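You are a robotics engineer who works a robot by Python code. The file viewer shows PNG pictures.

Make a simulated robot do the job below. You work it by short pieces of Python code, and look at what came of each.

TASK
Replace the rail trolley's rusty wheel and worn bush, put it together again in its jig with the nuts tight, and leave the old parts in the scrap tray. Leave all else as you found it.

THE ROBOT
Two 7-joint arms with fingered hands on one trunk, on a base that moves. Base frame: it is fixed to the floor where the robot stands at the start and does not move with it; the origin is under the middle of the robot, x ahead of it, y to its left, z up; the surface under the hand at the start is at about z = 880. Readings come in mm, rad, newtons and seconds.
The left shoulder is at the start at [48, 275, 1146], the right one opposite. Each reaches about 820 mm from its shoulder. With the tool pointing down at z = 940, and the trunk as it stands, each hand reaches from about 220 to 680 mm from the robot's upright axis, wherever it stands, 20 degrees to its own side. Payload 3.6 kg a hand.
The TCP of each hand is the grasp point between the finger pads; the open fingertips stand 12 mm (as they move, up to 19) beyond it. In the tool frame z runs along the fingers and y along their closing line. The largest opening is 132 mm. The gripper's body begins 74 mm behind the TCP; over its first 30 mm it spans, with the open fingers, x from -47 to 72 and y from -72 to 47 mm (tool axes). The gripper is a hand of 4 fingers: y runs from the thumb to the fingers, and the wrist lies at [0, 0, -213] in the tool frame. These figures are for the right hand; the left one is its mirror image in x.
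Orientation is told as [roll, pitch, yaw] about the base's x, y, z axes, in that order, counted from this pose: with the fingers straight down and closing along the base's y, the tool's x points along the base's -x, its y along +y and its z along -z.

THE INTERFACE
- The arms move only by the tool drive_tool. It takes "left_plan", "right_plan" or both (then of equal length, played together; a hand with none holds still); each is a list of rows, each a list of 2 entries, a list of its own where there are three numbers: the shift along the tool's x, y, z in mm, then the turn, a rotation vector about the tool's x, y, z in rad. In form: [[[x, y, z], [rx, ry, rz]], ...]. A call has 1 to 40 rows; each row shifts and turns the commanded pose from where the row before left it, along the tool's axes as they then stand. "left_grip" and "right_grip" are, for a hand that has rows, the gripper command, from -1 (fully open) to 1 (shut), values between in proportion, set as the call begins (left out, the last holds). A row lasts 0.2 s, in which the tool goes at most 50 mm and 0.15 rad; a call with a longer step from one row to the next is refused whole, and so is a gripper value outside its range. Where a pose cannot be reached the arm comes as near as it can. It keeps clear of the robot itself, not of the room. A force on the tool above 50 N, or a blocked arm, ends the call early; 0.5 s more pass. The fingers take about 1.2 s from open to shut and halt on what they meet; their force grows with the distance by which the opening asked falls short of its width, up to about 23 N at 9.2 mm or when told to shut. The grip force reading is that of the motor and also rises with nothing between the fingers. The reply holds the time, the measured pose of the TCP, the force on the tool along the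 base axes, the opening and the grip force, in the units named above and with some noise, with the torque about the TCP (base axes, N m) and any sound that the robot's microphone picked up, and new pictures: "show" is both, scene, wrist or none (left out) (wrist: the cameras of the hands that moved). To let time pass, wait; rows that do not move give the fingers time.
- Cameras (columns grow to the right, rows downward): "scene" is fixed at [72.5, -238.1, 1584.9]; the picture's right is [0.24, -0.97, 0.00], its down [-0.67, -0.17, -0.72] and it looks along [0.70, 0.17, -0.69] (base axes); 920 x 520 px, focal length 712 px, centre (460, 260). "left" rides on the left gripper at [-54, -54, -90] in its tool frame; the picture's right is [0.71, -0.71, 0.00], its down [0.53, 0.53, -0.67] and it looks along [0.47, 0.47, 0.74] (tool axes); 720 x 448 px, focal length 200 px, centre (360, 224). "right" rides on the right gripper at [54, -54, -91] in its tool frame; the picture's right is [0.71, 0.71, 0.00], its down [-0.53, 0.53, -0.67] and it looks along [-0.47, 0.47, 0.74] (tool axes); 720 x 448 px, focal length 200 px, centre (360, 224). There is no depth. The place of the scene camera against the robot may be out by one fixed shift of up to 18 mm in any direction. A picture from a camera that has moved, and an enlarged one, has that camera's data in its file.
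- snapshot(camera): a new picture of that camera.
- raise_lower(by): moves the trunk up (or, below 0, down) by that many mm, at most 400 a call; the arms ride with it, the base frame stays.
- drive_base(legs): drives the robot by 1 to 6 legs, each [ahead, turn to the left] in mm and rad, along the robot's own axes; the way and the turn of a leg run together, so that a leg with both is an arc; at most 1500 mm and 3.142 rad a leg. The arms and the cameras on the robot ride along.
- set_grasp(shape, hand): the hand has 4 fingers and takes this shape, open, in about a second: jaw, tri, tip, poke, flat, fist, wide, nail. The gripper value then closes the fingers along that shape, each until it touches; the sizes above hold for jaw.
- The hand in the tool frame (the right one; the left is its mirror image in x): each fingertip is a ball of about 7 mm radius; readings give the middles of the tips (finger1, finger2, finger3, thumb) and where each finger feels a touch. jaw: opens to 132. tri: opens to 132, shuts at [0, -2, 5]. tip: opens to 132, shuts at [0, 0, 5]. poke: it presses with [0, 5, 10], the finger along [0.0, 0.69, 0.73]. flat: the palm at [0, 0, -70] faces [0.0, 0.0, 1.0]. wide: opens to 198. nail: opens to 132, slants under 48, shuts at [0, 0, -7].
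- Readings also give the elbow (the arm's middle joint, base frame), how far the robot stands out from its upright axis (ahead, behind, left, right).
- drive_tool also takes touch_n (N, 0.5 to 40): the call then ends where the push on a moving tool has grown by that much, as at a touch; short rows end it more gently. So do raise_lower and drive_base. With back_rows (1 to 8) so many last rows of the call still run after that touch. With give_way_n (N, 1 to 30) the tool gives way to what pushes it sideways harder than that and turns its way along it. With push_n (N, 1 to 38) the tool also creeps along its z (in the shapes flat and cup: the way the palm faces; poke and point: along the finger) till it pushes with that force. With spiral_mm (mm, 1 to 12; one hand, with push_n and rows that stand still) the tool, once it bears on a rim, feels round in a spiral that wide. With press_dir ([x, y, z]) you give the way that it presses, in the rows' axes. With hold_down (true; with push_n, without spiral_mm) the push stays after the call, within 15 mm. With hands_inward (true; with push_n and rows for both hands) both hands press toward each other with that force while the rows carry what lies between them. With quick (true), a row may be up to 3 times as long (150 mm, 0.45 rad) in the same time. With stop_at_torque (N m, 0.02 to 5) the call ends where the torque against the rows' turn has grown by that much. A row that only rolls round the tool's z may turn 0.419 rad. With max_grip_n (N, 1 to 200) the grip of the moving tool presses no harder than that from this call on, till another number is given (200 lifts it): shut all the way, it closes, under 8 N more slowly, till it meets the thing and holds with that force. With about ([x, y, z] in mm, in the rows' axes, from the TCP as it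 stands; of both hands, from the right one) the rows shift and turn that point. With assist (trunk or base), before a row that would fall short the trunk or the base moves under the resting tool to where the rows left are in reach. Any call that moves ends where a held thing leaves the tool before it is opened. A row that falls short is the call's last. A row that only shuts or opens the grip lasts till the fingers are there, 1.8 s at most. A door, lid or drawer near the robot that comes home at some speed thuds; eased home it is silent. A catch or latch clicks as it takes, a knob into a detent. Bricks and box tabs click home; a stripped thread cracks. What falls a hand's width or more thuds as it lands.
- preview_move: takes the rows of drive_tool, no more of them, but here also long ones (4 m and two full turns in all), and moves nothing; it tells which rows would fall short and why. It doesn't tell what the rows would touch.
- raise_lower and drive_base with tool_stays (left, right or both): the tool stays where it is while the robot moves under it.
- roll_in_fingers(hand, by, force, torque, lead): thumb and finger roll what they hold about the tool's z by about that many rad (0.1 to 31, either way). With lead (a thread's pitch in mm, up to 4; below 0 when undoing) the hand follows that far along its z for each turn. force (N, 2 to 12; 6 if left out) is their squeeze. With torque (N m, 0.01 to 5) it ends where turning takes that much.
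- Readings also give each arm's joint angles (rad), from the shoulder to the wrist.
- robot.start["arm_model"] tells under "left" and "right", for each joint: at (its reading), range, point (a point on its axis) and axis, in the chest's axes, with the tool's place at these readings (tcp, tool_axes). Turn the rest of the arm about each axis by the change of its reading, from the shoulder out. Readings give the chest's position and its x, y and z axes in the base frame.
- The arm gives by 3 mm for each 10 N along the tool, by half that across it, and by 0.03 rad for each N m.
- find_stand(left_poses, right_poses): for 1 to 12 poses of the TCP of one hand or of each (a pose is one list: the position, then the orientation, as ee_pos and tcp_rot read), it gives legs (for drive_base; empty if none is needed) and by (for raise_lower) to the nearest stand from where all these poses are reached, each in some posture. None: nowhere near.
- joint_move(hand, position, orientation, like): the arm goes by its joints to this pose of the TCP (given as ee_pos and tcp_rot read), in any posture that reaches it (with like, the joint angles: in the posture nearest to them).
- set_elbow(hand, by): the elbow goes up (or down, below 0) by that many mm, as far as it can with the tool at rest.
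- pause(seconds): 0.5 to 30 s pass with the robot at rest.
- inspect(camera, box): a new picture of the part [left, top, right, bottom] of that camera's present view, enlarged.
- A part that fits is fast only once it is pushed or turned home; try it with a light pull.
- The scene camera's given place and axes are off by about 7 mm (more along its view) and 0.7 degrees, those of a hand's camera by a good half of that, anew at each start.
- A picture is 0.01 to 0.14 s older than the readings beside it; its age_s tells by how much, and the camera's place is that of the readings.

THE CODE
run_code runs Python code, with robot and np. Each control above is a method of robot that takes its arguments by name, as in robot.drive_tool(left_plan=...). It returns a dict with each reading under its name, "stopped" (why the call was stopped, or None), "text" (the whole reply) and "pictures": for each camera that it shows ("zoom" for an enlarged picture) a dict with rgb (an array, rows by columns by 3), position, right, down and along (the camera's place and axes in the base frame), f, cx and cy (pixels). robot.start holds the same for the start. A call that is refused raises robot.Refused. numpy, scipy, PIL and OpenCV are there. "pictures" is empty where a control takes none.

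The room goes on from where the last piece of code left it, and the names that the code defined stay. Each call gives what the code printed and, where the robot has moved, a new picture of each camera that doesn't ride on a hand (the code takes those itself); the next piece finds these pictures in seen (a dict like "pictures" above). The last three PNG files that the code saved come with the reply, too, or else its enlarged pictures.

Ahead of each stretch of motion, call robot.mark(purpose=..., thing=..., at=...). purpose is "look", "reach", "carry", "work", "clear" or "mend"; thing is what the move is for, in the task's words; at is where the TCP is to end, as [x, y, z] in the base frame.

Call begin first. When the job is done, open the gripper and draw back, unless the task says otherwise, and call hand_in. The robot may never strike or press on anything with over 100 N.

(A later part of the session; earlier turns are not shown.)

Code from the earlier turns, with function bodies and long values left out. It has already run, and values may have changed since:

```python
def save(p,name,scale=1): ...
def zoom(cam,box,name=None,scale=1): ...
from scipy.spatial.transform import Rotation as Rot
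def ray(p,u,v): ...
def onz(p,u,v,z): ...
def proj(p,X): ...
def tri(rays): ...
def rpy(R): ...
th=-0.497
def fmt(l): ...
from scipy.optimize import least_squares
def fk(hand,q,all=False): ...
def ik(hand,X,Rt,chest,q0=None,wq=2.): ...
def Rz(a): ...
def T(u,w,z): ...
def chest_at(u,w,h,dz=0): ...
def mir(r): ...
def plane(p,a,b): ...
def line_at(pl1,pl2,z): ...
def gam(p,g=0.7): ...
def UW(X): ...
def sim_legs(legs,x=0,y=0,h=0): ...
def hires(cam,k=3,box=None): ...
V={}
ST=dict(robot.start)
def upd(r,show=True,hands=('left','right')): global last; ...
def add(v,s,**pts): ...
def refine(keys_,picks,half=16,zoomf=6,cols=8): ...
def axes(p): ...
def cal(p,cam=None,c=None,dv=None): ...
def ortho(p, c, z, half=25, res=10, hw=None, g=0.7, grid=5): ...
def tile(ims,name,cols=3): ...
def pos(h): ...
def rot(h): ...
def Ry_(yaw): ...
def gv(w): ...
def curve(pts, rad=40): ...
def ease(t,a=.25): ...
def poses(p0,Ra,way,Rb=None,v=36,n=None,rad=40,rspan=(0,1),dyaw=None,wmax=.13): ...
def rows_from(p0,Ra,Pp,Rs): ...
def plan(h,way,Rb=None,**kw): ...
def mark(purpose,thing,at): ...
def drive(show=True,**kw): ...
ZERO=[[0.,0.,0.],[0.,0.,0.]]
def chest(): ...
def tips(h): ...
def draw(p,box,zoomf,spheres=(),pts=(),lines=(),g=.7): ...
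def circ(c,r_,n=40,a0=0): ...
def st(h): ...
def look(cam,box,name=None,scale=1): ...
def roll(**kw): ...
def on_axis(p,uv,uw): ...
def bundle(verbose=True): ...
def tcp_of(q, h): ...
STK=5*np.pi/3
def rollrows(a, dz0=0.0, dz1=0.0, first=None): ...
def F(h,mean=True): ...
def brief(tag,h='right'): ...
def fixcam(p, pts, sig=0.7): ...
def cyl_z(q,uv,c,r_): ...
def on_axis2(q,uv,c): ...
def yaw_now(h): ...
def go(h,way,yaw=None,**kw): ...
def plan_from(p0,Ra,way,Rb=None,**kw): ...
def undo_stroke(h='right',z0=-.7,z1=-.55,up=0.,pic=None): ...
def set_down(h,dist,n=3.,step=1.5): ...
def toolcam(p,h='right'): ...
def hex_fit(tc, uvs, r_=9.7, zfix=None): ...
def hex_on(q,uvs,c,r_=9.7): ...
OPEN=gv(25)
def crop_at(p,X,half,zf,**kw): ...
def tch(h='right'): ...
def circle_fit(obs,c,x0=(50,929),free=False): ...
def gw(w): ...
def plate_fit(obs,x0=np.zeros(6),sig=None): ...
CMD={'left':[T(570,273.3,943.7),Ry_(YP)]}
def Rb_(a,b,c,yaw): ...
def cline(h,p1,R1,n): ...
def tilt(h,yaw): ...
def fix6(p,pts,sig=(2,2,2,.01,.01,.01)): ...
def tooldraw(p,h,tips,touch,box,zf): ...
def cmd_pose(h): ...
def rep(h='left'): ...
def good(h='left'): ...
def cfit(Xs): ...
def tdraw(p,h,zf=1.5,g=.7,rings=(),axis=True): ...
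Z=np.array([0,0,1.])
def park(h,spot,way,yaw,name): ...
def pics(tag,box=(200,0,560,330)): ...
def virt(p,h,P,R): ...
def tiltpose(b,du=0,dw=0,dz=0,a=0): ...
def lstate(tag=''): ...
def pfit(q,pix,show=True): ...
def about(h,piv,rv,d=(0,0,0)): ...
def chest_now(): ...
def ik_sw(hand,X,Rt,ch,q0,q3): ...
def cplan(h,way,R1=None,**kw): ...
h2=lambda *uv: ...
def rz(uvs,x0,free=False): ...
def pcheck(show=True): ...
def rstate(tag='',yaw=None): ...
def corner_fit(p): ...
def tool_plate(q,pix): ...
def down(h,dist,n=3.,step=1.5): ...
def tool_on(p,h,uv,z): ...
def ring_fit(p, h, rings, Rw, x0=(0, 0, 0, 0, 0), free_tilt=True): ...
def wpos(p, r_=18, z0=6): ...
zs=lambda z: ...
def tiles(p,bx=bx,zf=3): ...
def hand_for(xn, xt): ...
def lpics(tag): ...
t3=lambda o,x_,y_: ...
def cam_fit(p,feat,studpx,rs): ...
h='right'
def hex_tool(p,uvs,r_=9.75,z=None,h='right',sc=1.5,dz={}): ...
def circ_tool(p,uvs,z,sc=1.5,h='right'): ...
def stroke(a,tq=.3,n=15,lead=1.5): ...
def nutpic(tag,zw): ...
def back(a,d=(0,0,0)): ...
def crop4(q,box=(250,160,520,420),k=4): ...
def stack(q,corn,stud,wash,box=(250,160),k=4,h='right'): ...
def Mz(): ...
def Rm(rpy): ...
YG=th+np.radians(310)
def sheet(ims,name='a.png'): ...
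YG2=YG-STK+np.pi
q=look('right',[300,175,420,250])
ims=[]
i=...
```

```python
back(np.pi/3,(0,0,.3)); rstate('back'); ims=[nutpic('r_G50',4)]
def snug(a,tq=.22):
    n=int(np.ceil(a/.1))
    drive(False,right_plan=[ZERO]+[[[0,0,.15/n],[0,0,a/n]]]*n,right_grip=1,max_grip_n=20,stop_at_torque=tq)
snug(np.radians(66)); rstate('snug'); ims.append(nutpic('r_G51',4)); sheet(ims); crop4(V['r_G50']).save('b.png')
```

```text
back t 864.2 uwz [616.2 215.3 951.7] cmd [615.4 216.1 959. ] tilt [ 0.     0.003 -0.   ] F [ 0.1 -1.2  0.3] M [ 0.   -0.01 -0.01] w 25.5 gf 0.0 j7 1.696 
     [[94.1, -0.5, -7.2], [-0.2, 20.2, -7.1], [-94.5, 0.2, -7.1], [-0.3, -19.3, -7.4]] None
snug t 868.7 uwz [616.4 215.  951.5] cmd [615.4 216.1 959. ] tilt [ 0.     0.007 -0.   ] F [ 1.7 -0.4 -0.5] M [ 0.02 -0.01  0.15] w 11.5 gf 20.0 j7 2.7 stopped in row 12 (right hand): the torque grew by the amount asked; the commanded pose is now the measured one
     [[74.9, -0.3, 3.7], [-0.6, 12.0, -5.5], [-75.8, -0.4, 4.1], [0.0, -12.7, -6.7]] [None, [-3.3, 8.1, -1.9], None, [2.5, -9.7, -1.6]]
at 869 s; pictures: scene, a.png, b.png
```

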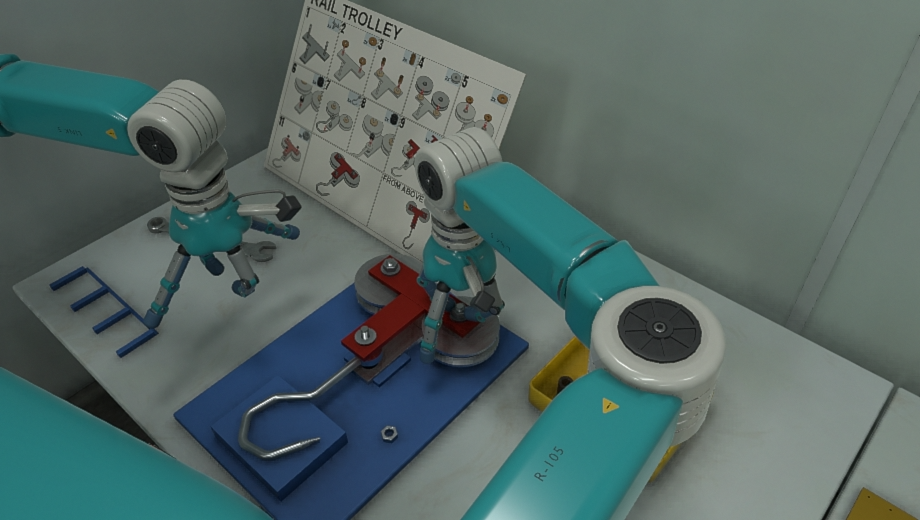

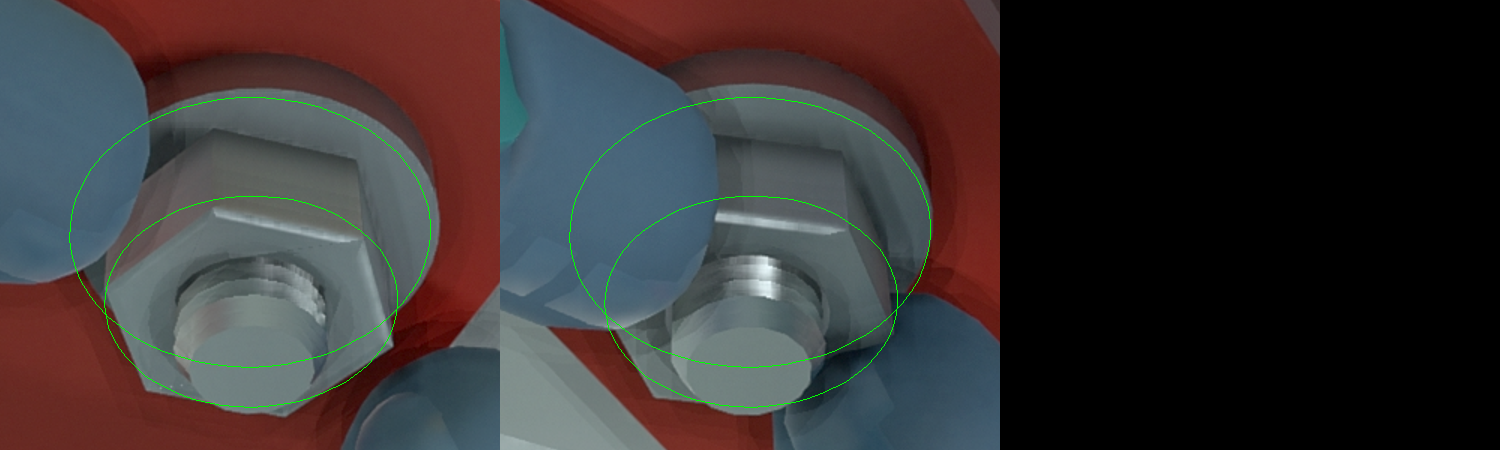

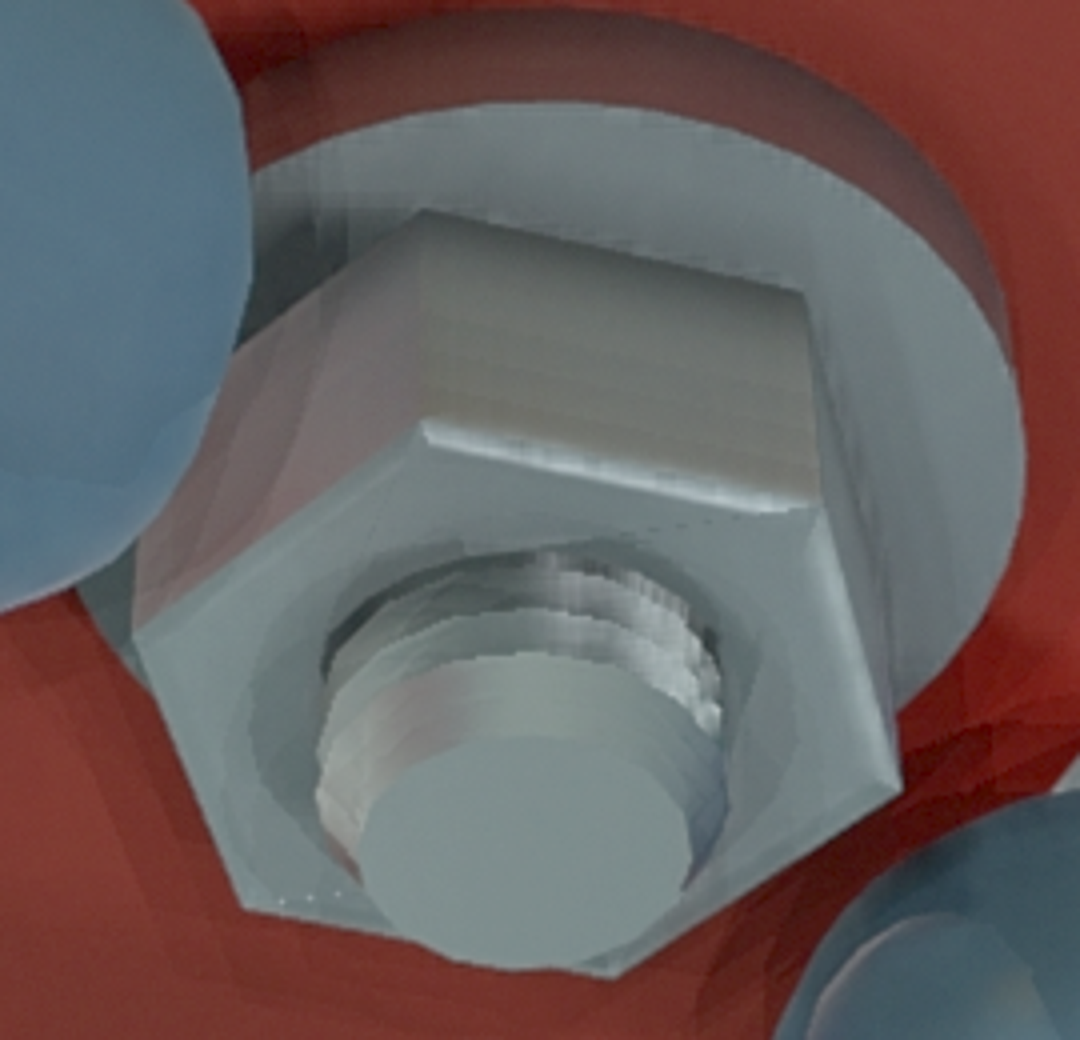

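```python
Y1=th+np.pi; N1=T(462.1,184.1,899.3)
mark('reach','nut',N1-Z*4)
drive(False,right_plan=[ZERO],right_grip=OPEN)
q=look('right',[300,175,420,250]); V['r_G52']=q
y0=yaw_now(h); print(y0); rstate('open')
P0,R0_=pos(h),rot(h)
way=[P0+Z*36,T(462.1,184.1,988),N1+Z*5]
rows=plan_from(P0,R0_,way,Ry_(Y1),n=37,rad=25,rspan=(.1,.82),dyaw=Y1-y0); CMD[h]=[way[-1],Ry_(Y1)]
print(len(rows),max(np.linalg.norm(r[1]) for r in rows),max(np.linalg.norm(r[0]) for r in rows))
Pp,Rs=poses(P0,R0_,way,Ry_(Y1),n=37,rad=25,rspan=(.1,.82),dyaw=Y1-y0)
for p_,R_ in zip(Pp,Rs): print(np.round(UW(p_)),round(np.degrees(Rot.from_matrix(R_@Ry_(Y1).T).as_rotvec()[2])),end='; ')
crop4(q).save('a.png')
```

```text
-0.279
open t 870.2 uwz [616.2 214.9 951.5] cmd [615.4 216.1 959. ] tilt [ 0.001  0.008 -0.   ] F [ 0.5 -0.1  0. ] M [-0.03 -0.01  0.02] w 24.9 gf 0.1 j7 2.704 
     [[95.4, 0.4, -8.4], [0.3, 18.9, -5.8], [-96.3, 0.3, -9.5], [0.5, -20.3, -7.5]] None
37 0.14632718297471142 9.348821819533855
[616. 215. 952.] -168; [616. 215. 954.] -168; [616. 215. 956.] -168; [616. 215. 960.] -167; [616. 215. 964.] -166; [616. 215. 970.] -164; [615. 215. 976.] -161; [611. 214. 982.] -156; [603. 212. 986.] -150; [594. 211. 987.] -143; [585. 209. 988.] -134; [576. 207. 988.] -126; [567. 205. 988.] -117; [558. 203. 988.] -109; [549. 201. 988.] -101; [539. 200. 988.] -92; [530. 198. 988.] -84; [521. 196. 988.] -76; [512. 194. 988.] -67; [503. 192. 988.] -59; [494. 190. 988.] -50; [484. 189. 988.] -42; [475. 187. 986.] -34; [468. 185. 981.] -25; [463. 184. 973.] -18; [462. 184. 964.] -12; [462. 184. 955.] -7; [462. 184. 945.] -3; [462. 184. 937.] -1; [462. 184. 929.] 0; [462. 184. 922.] 0; [462. 184. 917.] 0; [462. 184. 912.] 0; [462. 184. 909.] 0; [462. 184. 906.] 0; [462. 184. 905.] 0; [462. 184. 904.] 0;
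at 870 s; pictures: scene, a.png
```

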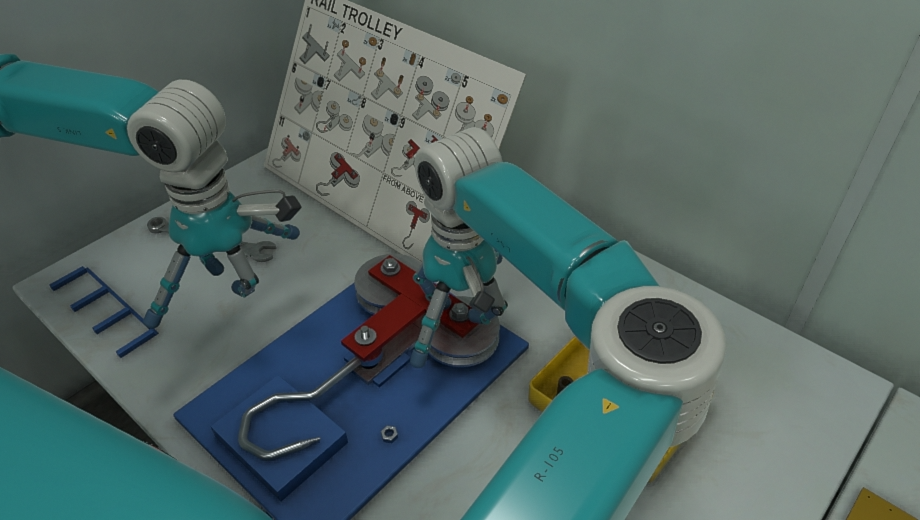

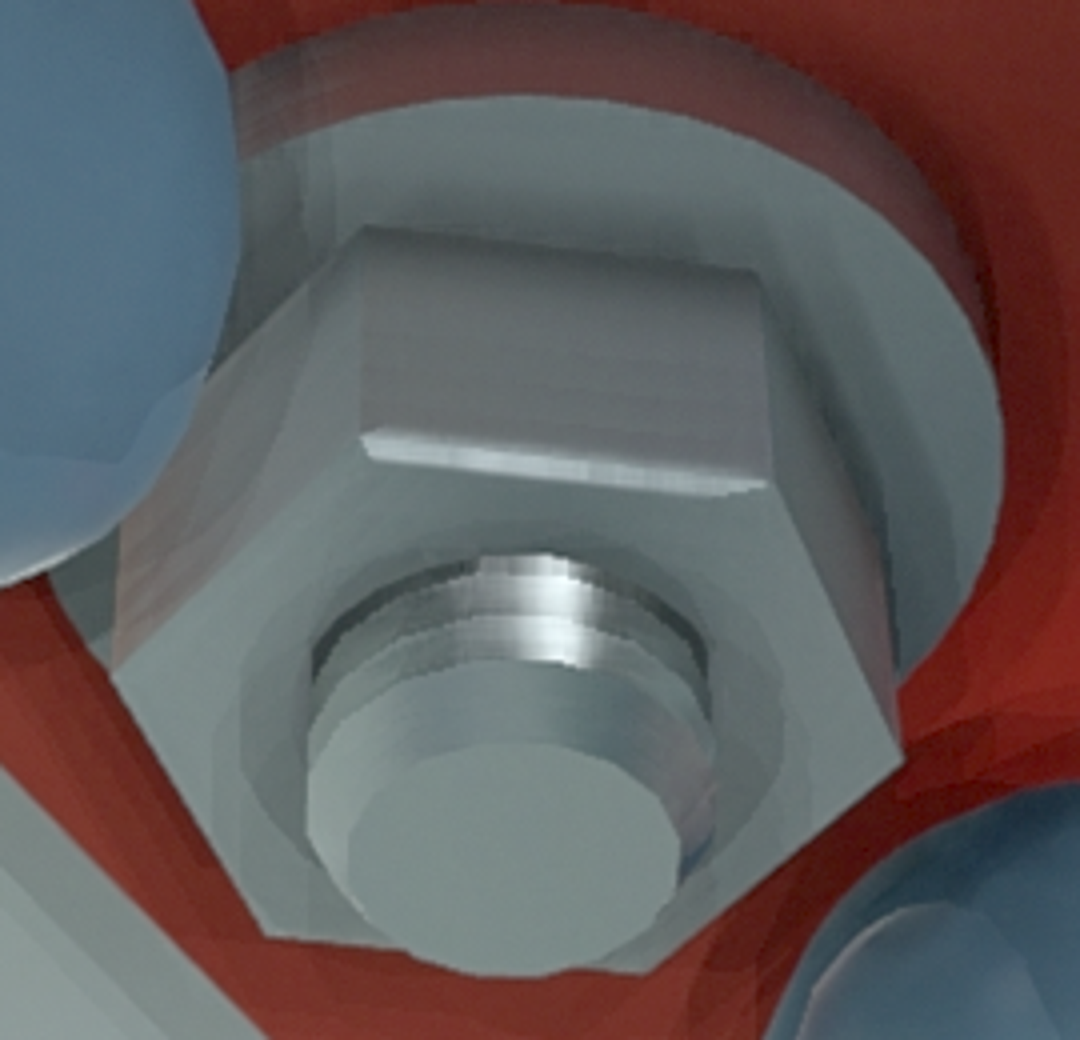

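```python
xG=stack(V['r_G52'],{0:(360,430),1:(770,478),2:(905,765),3:(648,974),4:(264,935),5:(110,675),6:(367,226),7:(760,272)},[(515,741),(680,860),(515,978),(348,858)],[(530,95),(240,162),(790,158),(1004,470),(900,682),(50,577)])
drive(False,right_plan=rows+[ZERO],right_grip=gv(25)); rstate('over nut1',Y1)
q=look('right',[300,175,420,250]); V['r_n1a']=q
tdraw(q,h,1.5,rings=[(5,5.35),(5,9.75)]).save('a.png')
```

```text
axis [ 1.11 -1.59] nut top toolz -5.67 angle -6.7 protrusion 4.87 top above washer 8.40 h 7.73 rs 3.95 rms 0.85
over nut1 t 878.2 uwz [461.  184.4 904.4] cmd [462.1 184.1 904.3] tilt [-0.     0.001  0.002] F [-0.3  0.1  0.6] M [ 0.   -0.02  0.03] w 24.9 gf 0.1 j7 0.318 
     [[97.2, -0.2, -10.3], [0.3, 18.9, -5.8], [-96.3, 0.3, -9.5], [0.5, -20.3, -7.5]] None
at 878 s; pictures: scene, a.png
```

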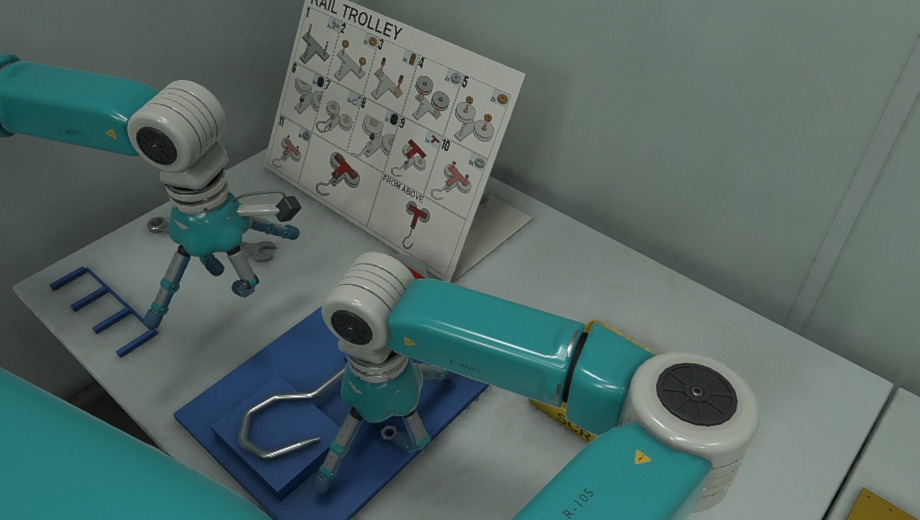

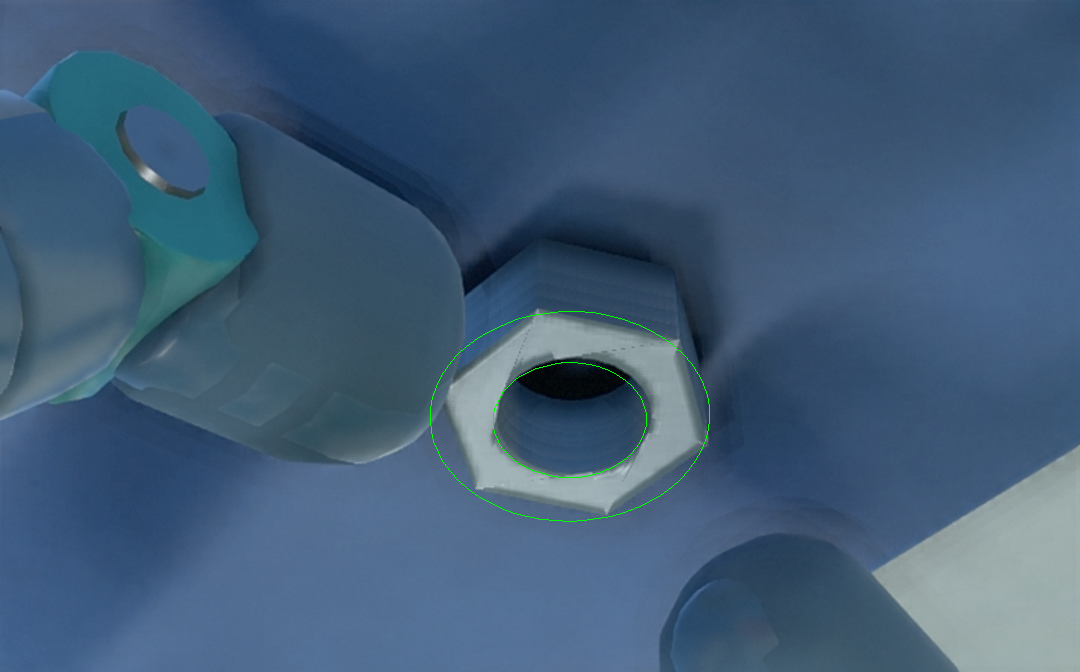

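```python
YH=th+np.radians(335)
rows=cline(h,CMD[h][0]+T(.2,.1,-9.4),Ry_(Y1),3)
drive(False,right_plan=rows,touch_n=3); rstate('at nut1',Y1)
if not last['stopped']:
    mark('carry','nut',T(516.3,273.5,959.3))
    P0=CMD[h][0].copy()
    up=cline(h,P0+Z*5,Ry_(Y1),1)+cline(h,P0+Z*22,Ry_(Y1),1)+cline(h,P0+Z*48,Ry_(Y1),1)
    drive(False,right_plan=[ZERO]+up,right_grip=1,max_grip_n=10); rstate('lifted',Y1)
    if not last['stopped'] and 9<ST['right_grip_width']<18:
        way=[P0+Z*98,T(516.8,273.5,993),T(516.8,273.5,971)]
        Pp,Rs=poses(CMD[h][0],CMD[h][1],way,Ry_(YH),n=27,rad=22,rspan=(.1,1))
        for p_,R_ in zip(Pp,Rs): print(np.round(UW(p_)),round(np.degrees(Rot.from_matrix(R_@Ry_(YH).T).as_rotvec()[2]))+335,end='; ')
q=look('right',[300,175,420,250]); V['r_n1b']=q
tdraw(q,h,1.5,rings=[(-4,5.35),(-4,9.75)]).save('a.png')
```

```text
at nut1 t 879.1 uwz [461.5 182.7 894.1] cmd [462.3 184.2 894.9] tilt [-0.     0.001  0.002] F [-0.6 -0.9 -0.2] M [0.   0.01 0.  ] w 24.9 gf 0.1 j7 0.316 
     [[97.2, -0.2, -10.3], [0.3, 18.9, -5.8], [-96.3, 0.3, -9.5], [0.5, -20.3, -7.5]] None
lifted t 881.0 uwz [462.9 182.4 942.4] cmd [462.3 184.2 942.9] tilt [-0.     0.001  0.002] F [-0.6  0.2  0.2] M [ 0.01  0.03 -0.01] w 12.1 gf 10.1 j7 0.321 
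     [[83.7, 0.0, -0.2], [0.2, 11.9, -7.2], [-78.8, 0.5, 2.4], [0.1, -13.7, -7.1]] [None, [-2.0, 7.7, -2.4], None, [-2.0, -10.3, -1.7]]
[462. 184. 943.] 180; [462. 184. 945.] 180; [462. 184. 948.] 180; [462. 184. 952.] 181; [462. 184. 958.] 184; [462. 184. 964.] 188; [462. 184. 972.] 193; [463. 185. 980.] 200; [465. 189. 987.] 208; [468. 194. 991.] 216; [472. 201. 993.] 225; [477. 208. 993.] 233; [481. 215. 993.] 242; [485. 221. 993.] 250; [489. 228. 993.] 259; [493. 235. 993.] 267; [498. 242. 993.] 276; [502. 249. 993.] 284; [506. 256. 993.] 293; [510. 263. 992.] 301; [514. 269. 990.] 310; [516. 273. 986.] 318; [517. 274. 981.] 324; [517. 274. 976.] 329; [517. 274. 973.] 332; [517. 274. 972.] 334; [517. 274. 971.] 335;
at 881 s; pictures: scene, a.png
```

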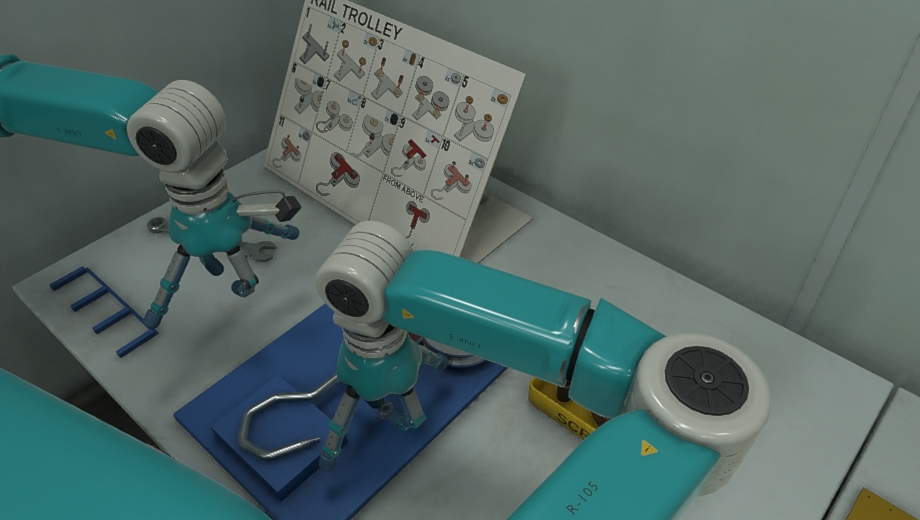

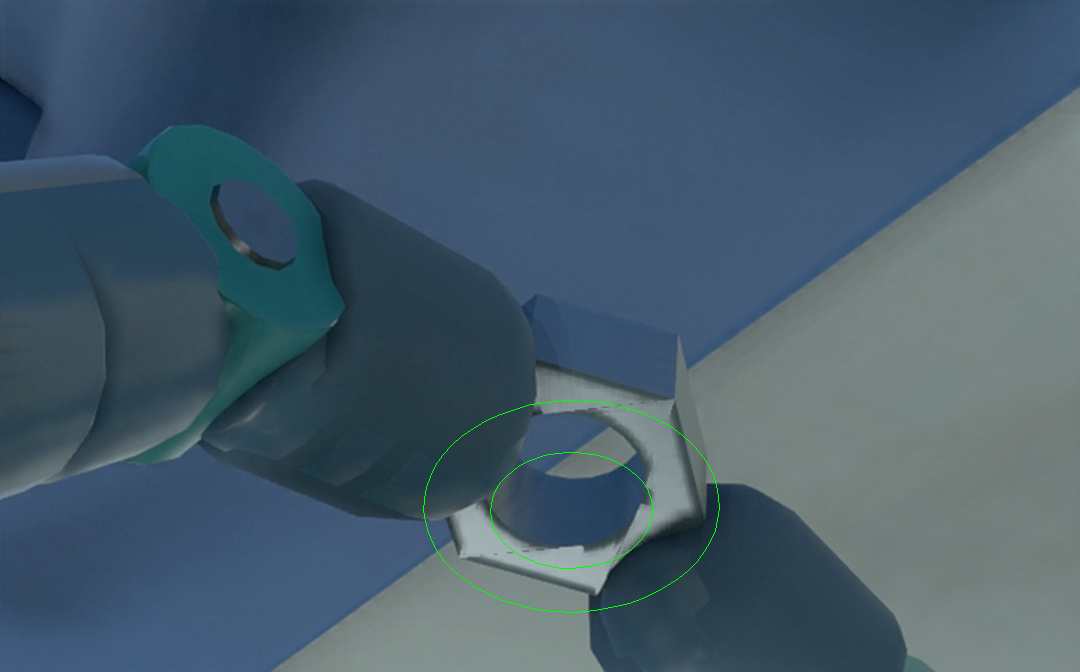

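```python
def hex6(p,uvs,r_=9.75,h='right',sc=1.5,hh=7.8):
    qq=toolcam(p,h)
    def f(x):
        Rr_=Rot.from_rotvec([x[4],x[5],0]).as_matrix()
        return np.concatenate([proj(qq,x[:3]+Rr_@np.array([r_*np.cos(x[3]+(k%6)*np.pi/3),r_*np.sin(x[3]+(k%6)*np.pi/3),hh*(k//6)]))-np.array(uv)/sc for k,uv in uvs.items()])
    b=min((least_squares(f,[0,0,-3,a,0,0]) for a in np.arange(0,6.3,.8)),key=lambda s:s.cost)
    return np.round(np.r_[b.x[:3],np.degrees((b.x[3]+np.pi/6)%(np.pi/3)-np.pi/6),np.degrees(b.x[4:])],2),round(np.sqrt(b.cost/len(uvs)),2)
print(hex6(q,{1:(675,398),2:(705,517),3:(598,596),4:(460,557),6:(537,294),7:(679,335)}))
print(hex6(V['r_n2b'],{0:(541,401),1:(688,430),2:(719,535),3:(613,605),4:(477,580),5:(435,479),6:(541,323),7:(682,352)}))
upd(robot.pause(seconds=.5),False)
q=look('right',[300,175,420,250]); V['r_n1c']=q; crop4(q).save('a.png'); rstate('',Y1)
```

```text
(array([ 1.27, -2.02, -3.36,  0.19, -9.29, -2.44]), np.float64(0.67))
(array([ 0.42,  0.27, -3.7 , -0.27, -0.15,  0.09]), np.float64(0.3))
 t 881.5 uwz [462.6 182.8 942.6] cmd [462.3 184.2 942.9] tilt [-0.     0.001  0.002] F [-0.  -0.6  0.2] M [-0.   -0.01 -0.01] w 12.1 gf 10.7 j7 0.323 
     [[81.9, 0.2, -0.6], [0.2, 11.9, -7.2], [-75.4, 0.8, 4.2], [0.1, -13.7, -7.1]] [None, [-2.6, 8.0, -1.8], None, [-1.8, -10.2, -2.5]]
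at 882 s; pictures: scene, a.png
```

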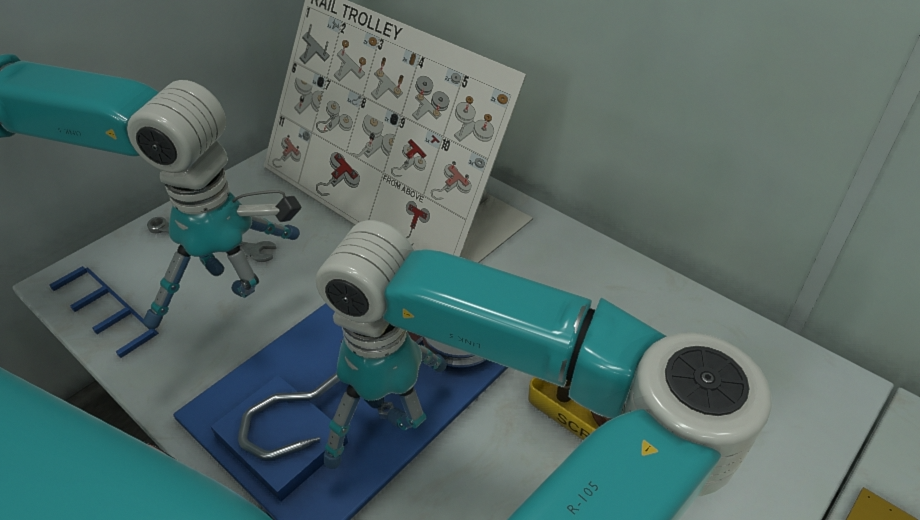

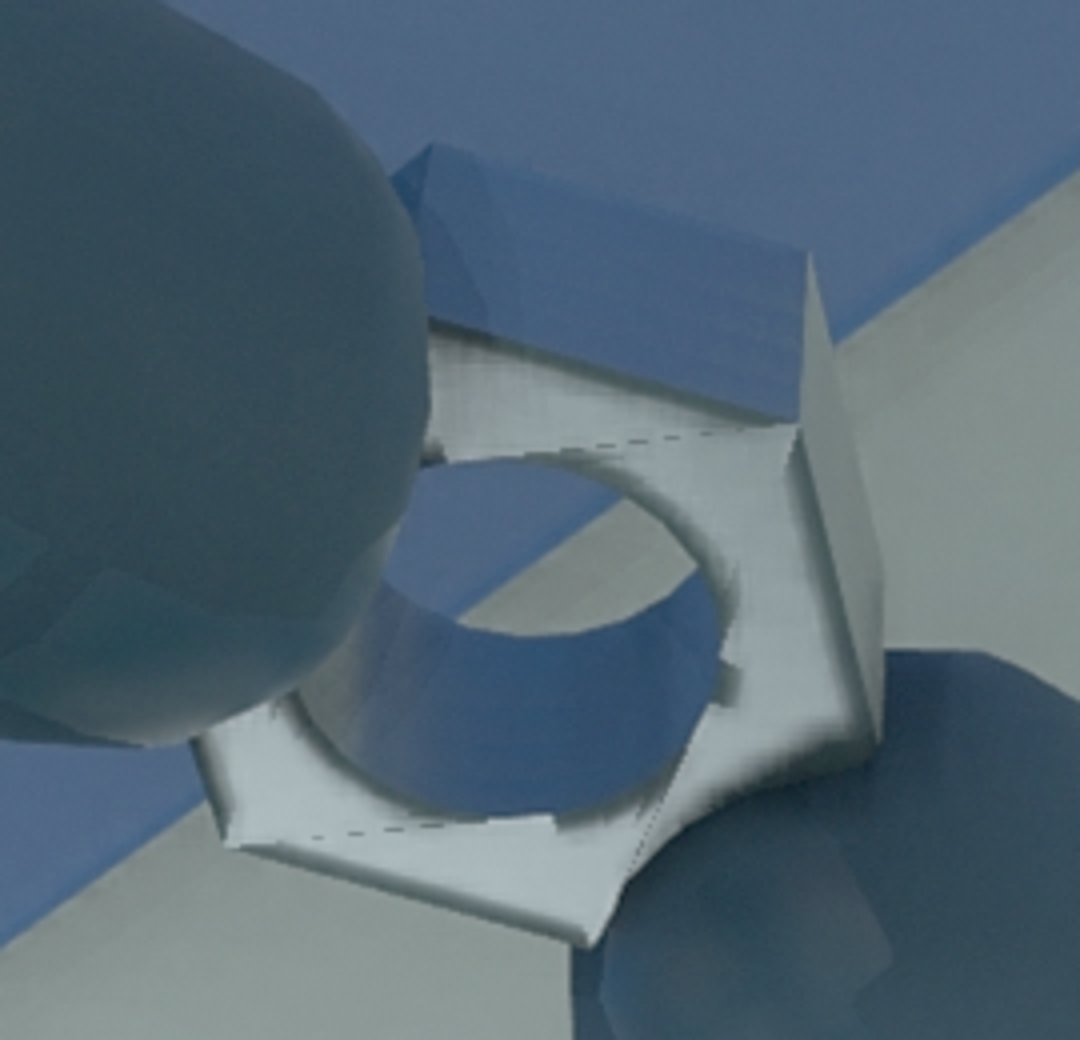

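```python
rows=cplan(h,way,Ry_(YH),n=27,rad=22,rspan=(.1,1)); print(max(np.linalg.norm(r[1]) for r in rows))
drive(False,right_plan=rows+[ZERO,ZERO]); rstate('hover',YH)
q=look('right',[300,175,420,250]); V['r_H1']=q
tdraw(q,h,1.5,rings=[(-3.5,5.35),(22.7,12.5)]).save('a.png')
```

```text
0.1484367813767473
hover t 887.4 uwz [517.3 272.8 971.3] cmd [516.8 273.5 971. ] tilt [-0.001 -0.003 -0.002] F [ 0.2 -0.2 -0.1] M [ 0.   -0.02  0.  ] w 12.3 gf 10.3 j7 -2.581 
     [[76.7, 0.3, 3.2], [0.2, 11.9, -7.2], [-75.4, 0.8, 4.2], [-0.6, -13.4, -7.2]] [None, [-2.1, 7.8, -1.7], None, [-2.4, -9.0, -2.1]]
at 887 s; pictures: scene, a.png
```

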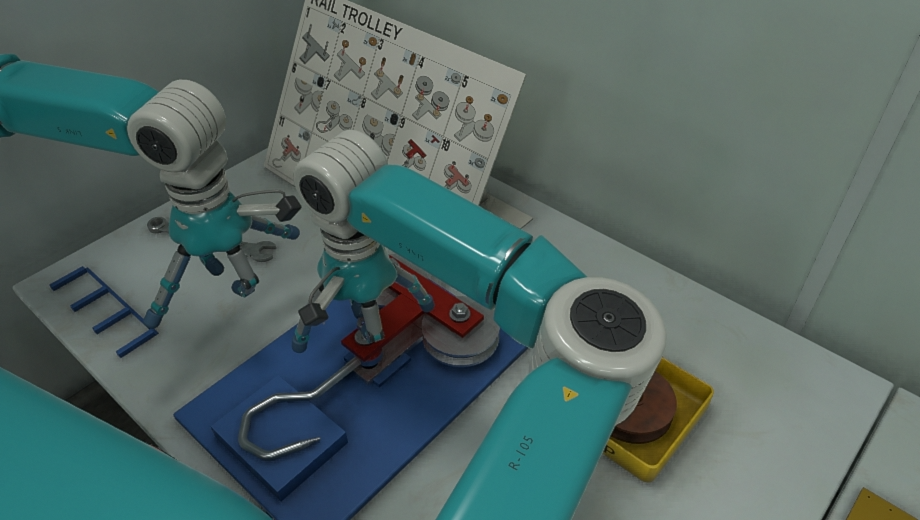

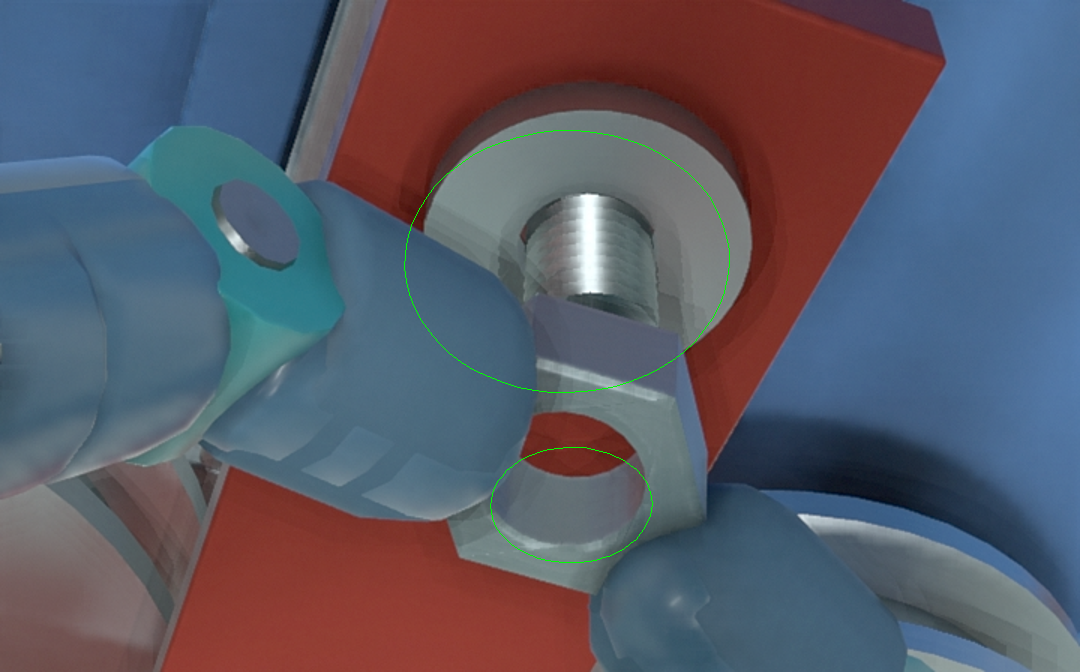

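```python
wp=[(588,110),(752,240),(728,175),(665,126),(505,128),(450,172),(427,212),(735,303),(688,350)]
for z in (22,22.7,23.5): print(z,circ_tool(q,wp,z))
c=circ_tool(q,wp,22.8)[0][:2]; nb=np.array([.6,-.6]); d=Ry_(YH)@np.r_[c-nb,0]; print(c,UW(d))
rows=cline(h,CMD[h][0]+d-Z*2.5,Ry_(YH),1)+cline(h,CMD[h][0]-Z*9.5,Ry_(YH),8)
drive(False,right_plan=rows,touch_n=2.5,max_grip_n=6); rstate('on stud',YH)
q=look('right',[300,175,420,250]); V['r_H2']=q
tdraw(q,h,1.5,rings=[(-3,9.75),(11.5,12.5)]).save('a.png'); crop4(q).save('b.png')
```

```text
22 (array([ 2.46, -0.44, 12.57]), array([ 0.05,  0.01, -0.07, -0.03,  0.08, -0.06, -0.02,  0.03,  0.01]))
22.7 (array([ 2.11, -0.07, 12.65]), array([ 0.05,  0.01, -0.07, -0.03,  0.08, -0.06, -0.02,  0.03,  0.01]))
23.5 (array([ 1.72,  0.37, 12.74]), array([ 0.05,  0.01, -0.07, -0.03,  0.08, -0.06, -0.02,  0.03,  0.01]))
[ 2.06 -0.01] [-1.074  1.152  0.   ]
on stud t 890.0 uwz [516.4 274.  961.6] cmd [515.7 274.7 959. ] tilt [-0.001 -0.003 -0.002] F [-0.4  1.4  3.1] M [-0.04  0.01  0.01] w 12.7 gf 6.4 j7 -2.578 stopped in row 9 (right hand): the force on the tool changed by as much as was asked; the commanded pose now lies on the row's line, as far along as the tool got
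     [[76.7, 0.3, 3.2], [-0.2, 12.8, -6.4], [-75.4, 0.8, 4.2], [0.2, -13.0, -8.6]] [None, [1.3, 9.5, -2.1], None, [0.8, -8.3, -1.6]]
at 890 s; pictures: scene, a.png, b.png
```

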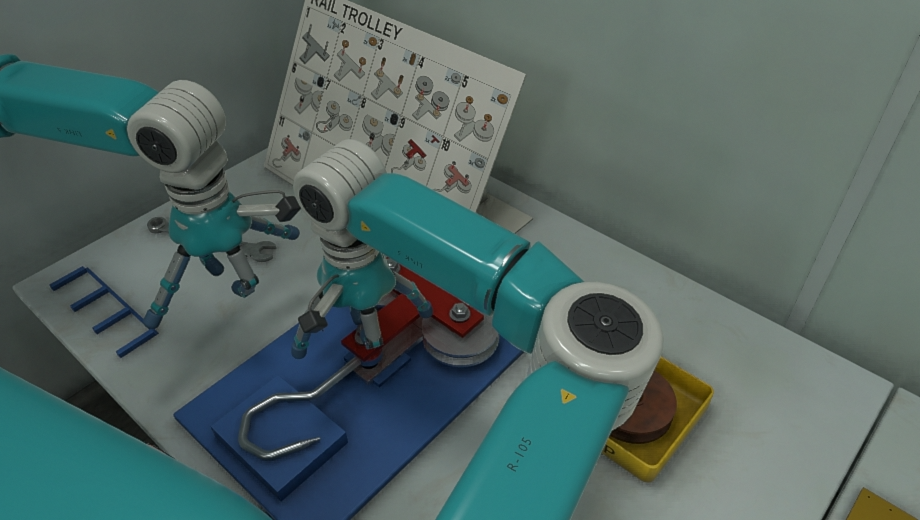

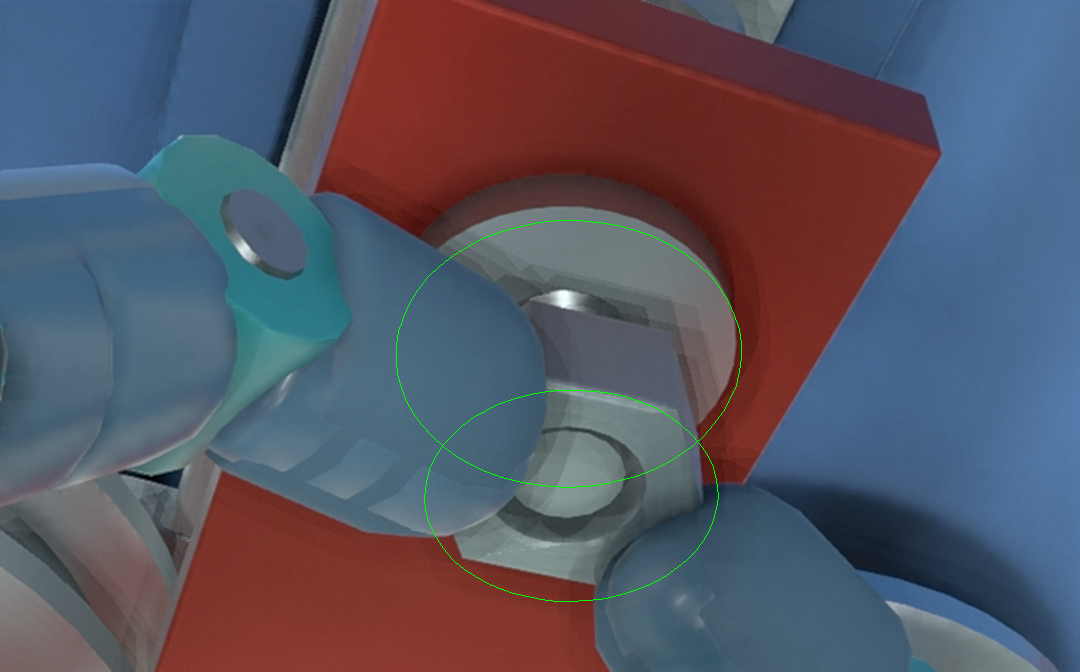

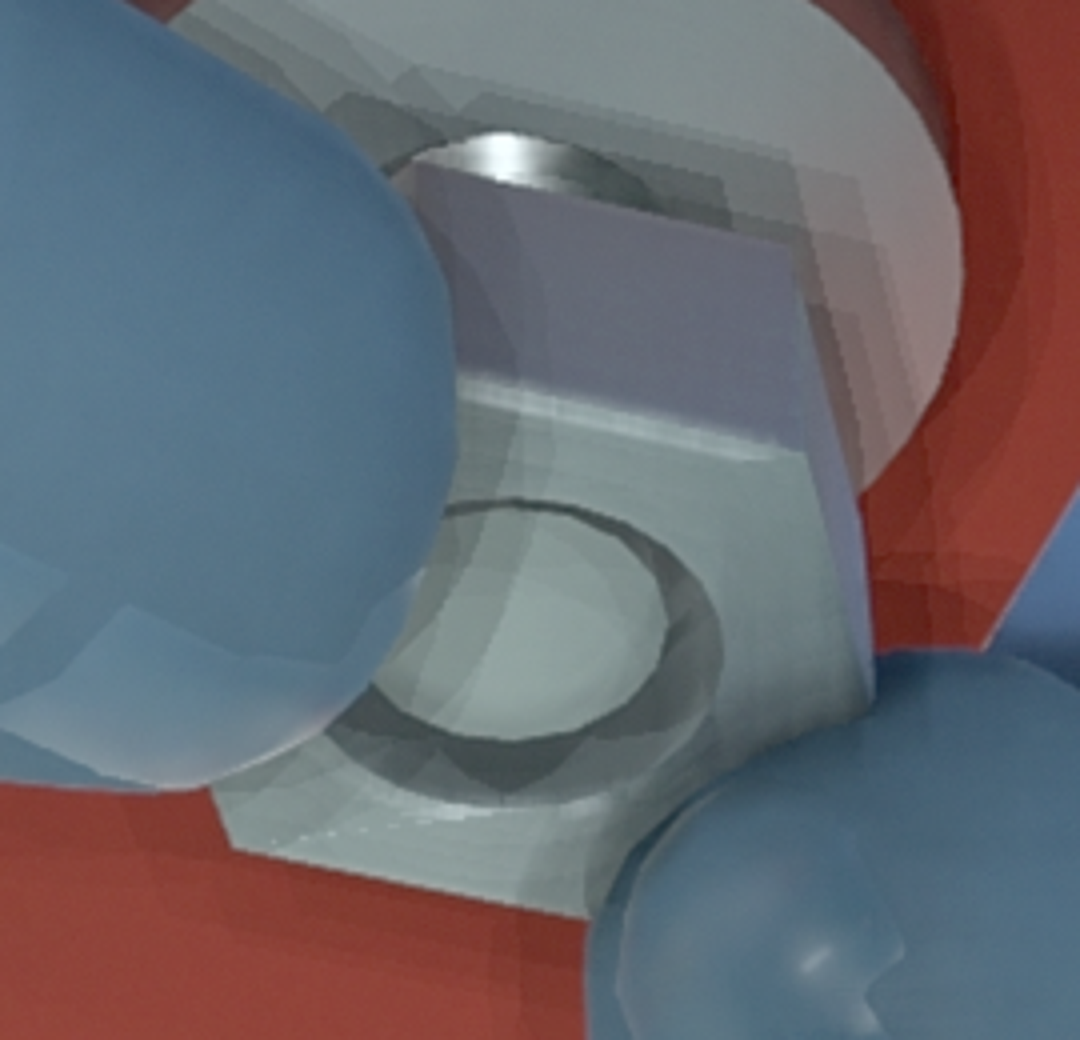

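```python
cv=lambda uv:tuple((np.array(uv)/4+[250,160])*1.5)
r_=hex6(q,{k:cv(v) for k,v in {1:(806,452),2:(877,700),4:(231,848),6:(414,161),7:(790,246)}.items()}); print(r_)
if np.hypot(*r_[0][4:])<4:
    mark('work','nut',T(516.2,273.8,959.5))
    drive(False,right_plan=rollrows(STK),push_n=2.5,stop_at_torque=.2,max_grip_n=10); rstate('stroke1',YH-STK)
    nutpic('r_H3',11.5).save('a.png')
```

```text
(array([ 0.12, -0.43, -1.75,  1.87,  3.77, -0.47]), np.float64(1.95))
stroke1 t 893.6 uwz [516.5 273.8 961.3] cmd [515.7 274.7 959. ] tilt [-0.004 -0.     0.001] F [0.3 1.1 1.6] M [-0.03  0.02  0.  ] w 11.3 gf 10.4 j7 2.653 
     [[76.7, 0.3, 3.2], [-0.2, 11.5, -5.4], [-75.4, 0.8, 4.2], [0.2, -12.4, -6.9]] [None, [0.4, 7.4, -1.4], None, [3.3, -8.5, -0.9]]
at 894 s; pictures: scene, a.png
```

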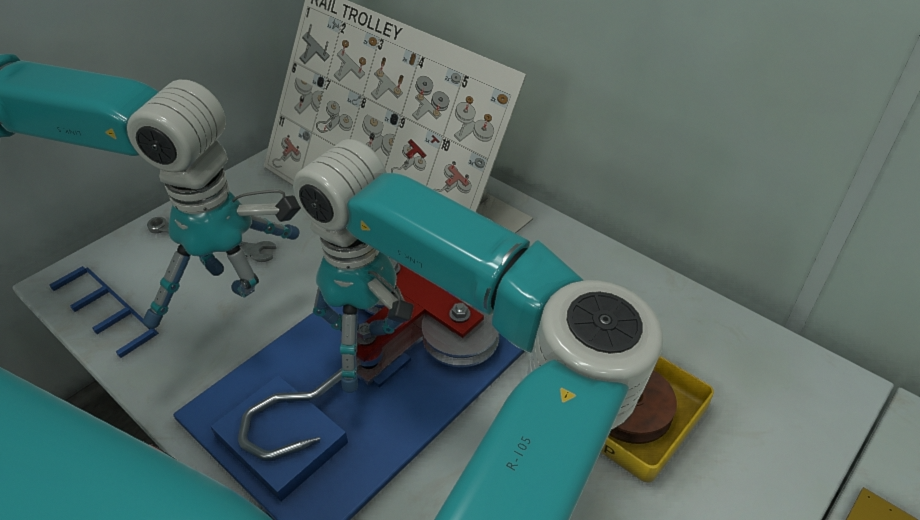

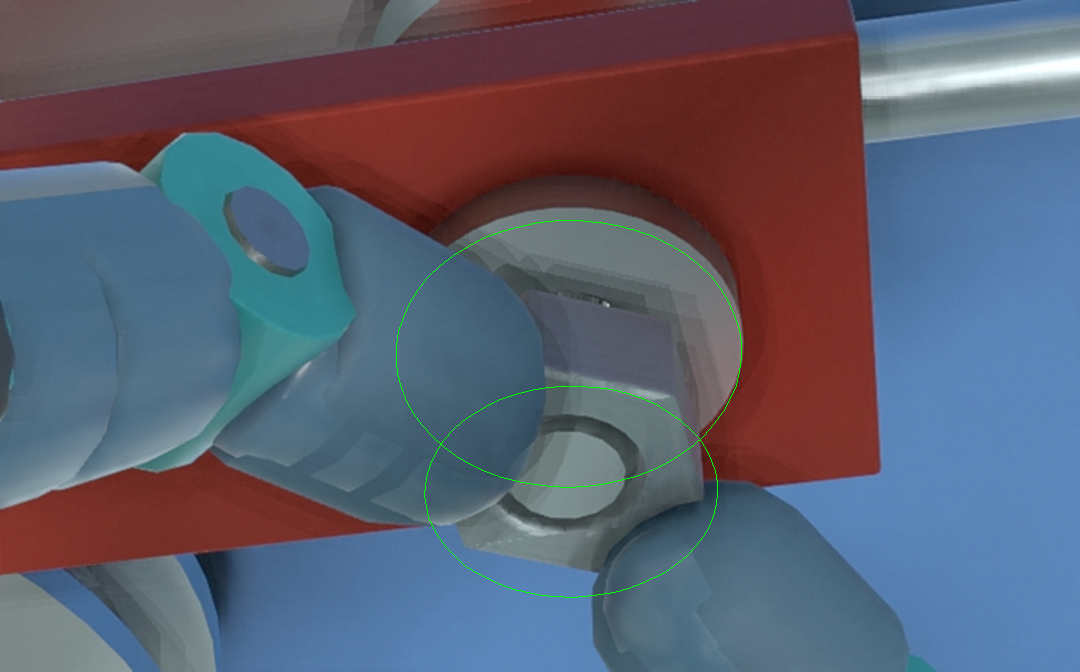

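```python
mark('work','nut',T(516.3,273.8,955.8))
ims=[]
back(STK,(0,.1,-2.9)); rstate('back',YH); ims.append(nutpic('r_H4',9.6))
stroke(STK,tq=.2,n=12); rstate('stroke2',YH-STK); ims.append(nutpic('r_H5',8.35))
if not last['stopped'] and F(h)[2]<5:
    back(STK,(0,0,0)); rstate('back',YH); ims.append(nutpic('r_H6',8.35))
    stroke(STK,tq=.2,n=12); rstate('stroke3',YH-STK); ims.append(nutpic('r_H7',7.1))
sheet(ims)
```

```text
back t 897.9 uwz [514.8 273.3 957. ] cmd [515.7 274.7 959. ] tilt [0.003 0.003 0.   ] F [-0.3  0.5  0.9] M [ 0.   -0.02  0.  ] w 25.0 gf 0.1 j7 -2.583 
     [[94.6, -0.3, -8.1], [-0.2, 18.3, -5.9], [-93.2, 0.2, -6.5], [-0.2, -19.0, -7.0]] None
stroke2 t 902.1 uwz [516.  274.2 954.3] cmd [515.7 274.7 959. ] tilt [-0.002 -0.005  0.004] F [ 0.5 -0.2 -0.4] M [0.02 0.01 0.03] w 13.8 gf 12.2 j7 2.656 
     [[82.7, -0.2, 0.8], [0.1, 13.0, -6.6], [-75.5, 0.3, 3.8], [1.1, -13.0, -6.9]] [None, [-1.5, 7.8, -3.9], None, [1.0, -9.1, -4.1]]
back t 907.0 uwz [515.9 274.1 953.8] cmd [515.7 274.7 959. ] tilt [ 0.002  0.    -0.004] F [-0.8 -0.1 -0.1] M [-0.01  0.   -0.01] w 24.9 gf 0.1 j7 -2.576 
     [[95.2, 0.0, -8.3], [0.3, 19.1, -6.9], [-92.8, 0.1, -6.2], [0.2, -20.6, -5.5]] None
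stroke3 t 911.0 uwz [515.6 274.  954.4] cmd [515.7 274.7 959. ] tilt [-0.001 -0.002 -0.003] F [0.4 0.1 4.4] M [0.01 0.   0.01] w 10.9 gf 12.1 j7 2.655 
     [[75.4, 0.2, 4.3], [0.2, 11.6, -6.9], [-84.9, 1.0, 0.2], [0.2, -11.5, -6.2]] [None, [-1.4, 7.5, -2.0], None, [1.3, -9.0, -0.6]]
at 911 s; pictures: scene, a.png
```

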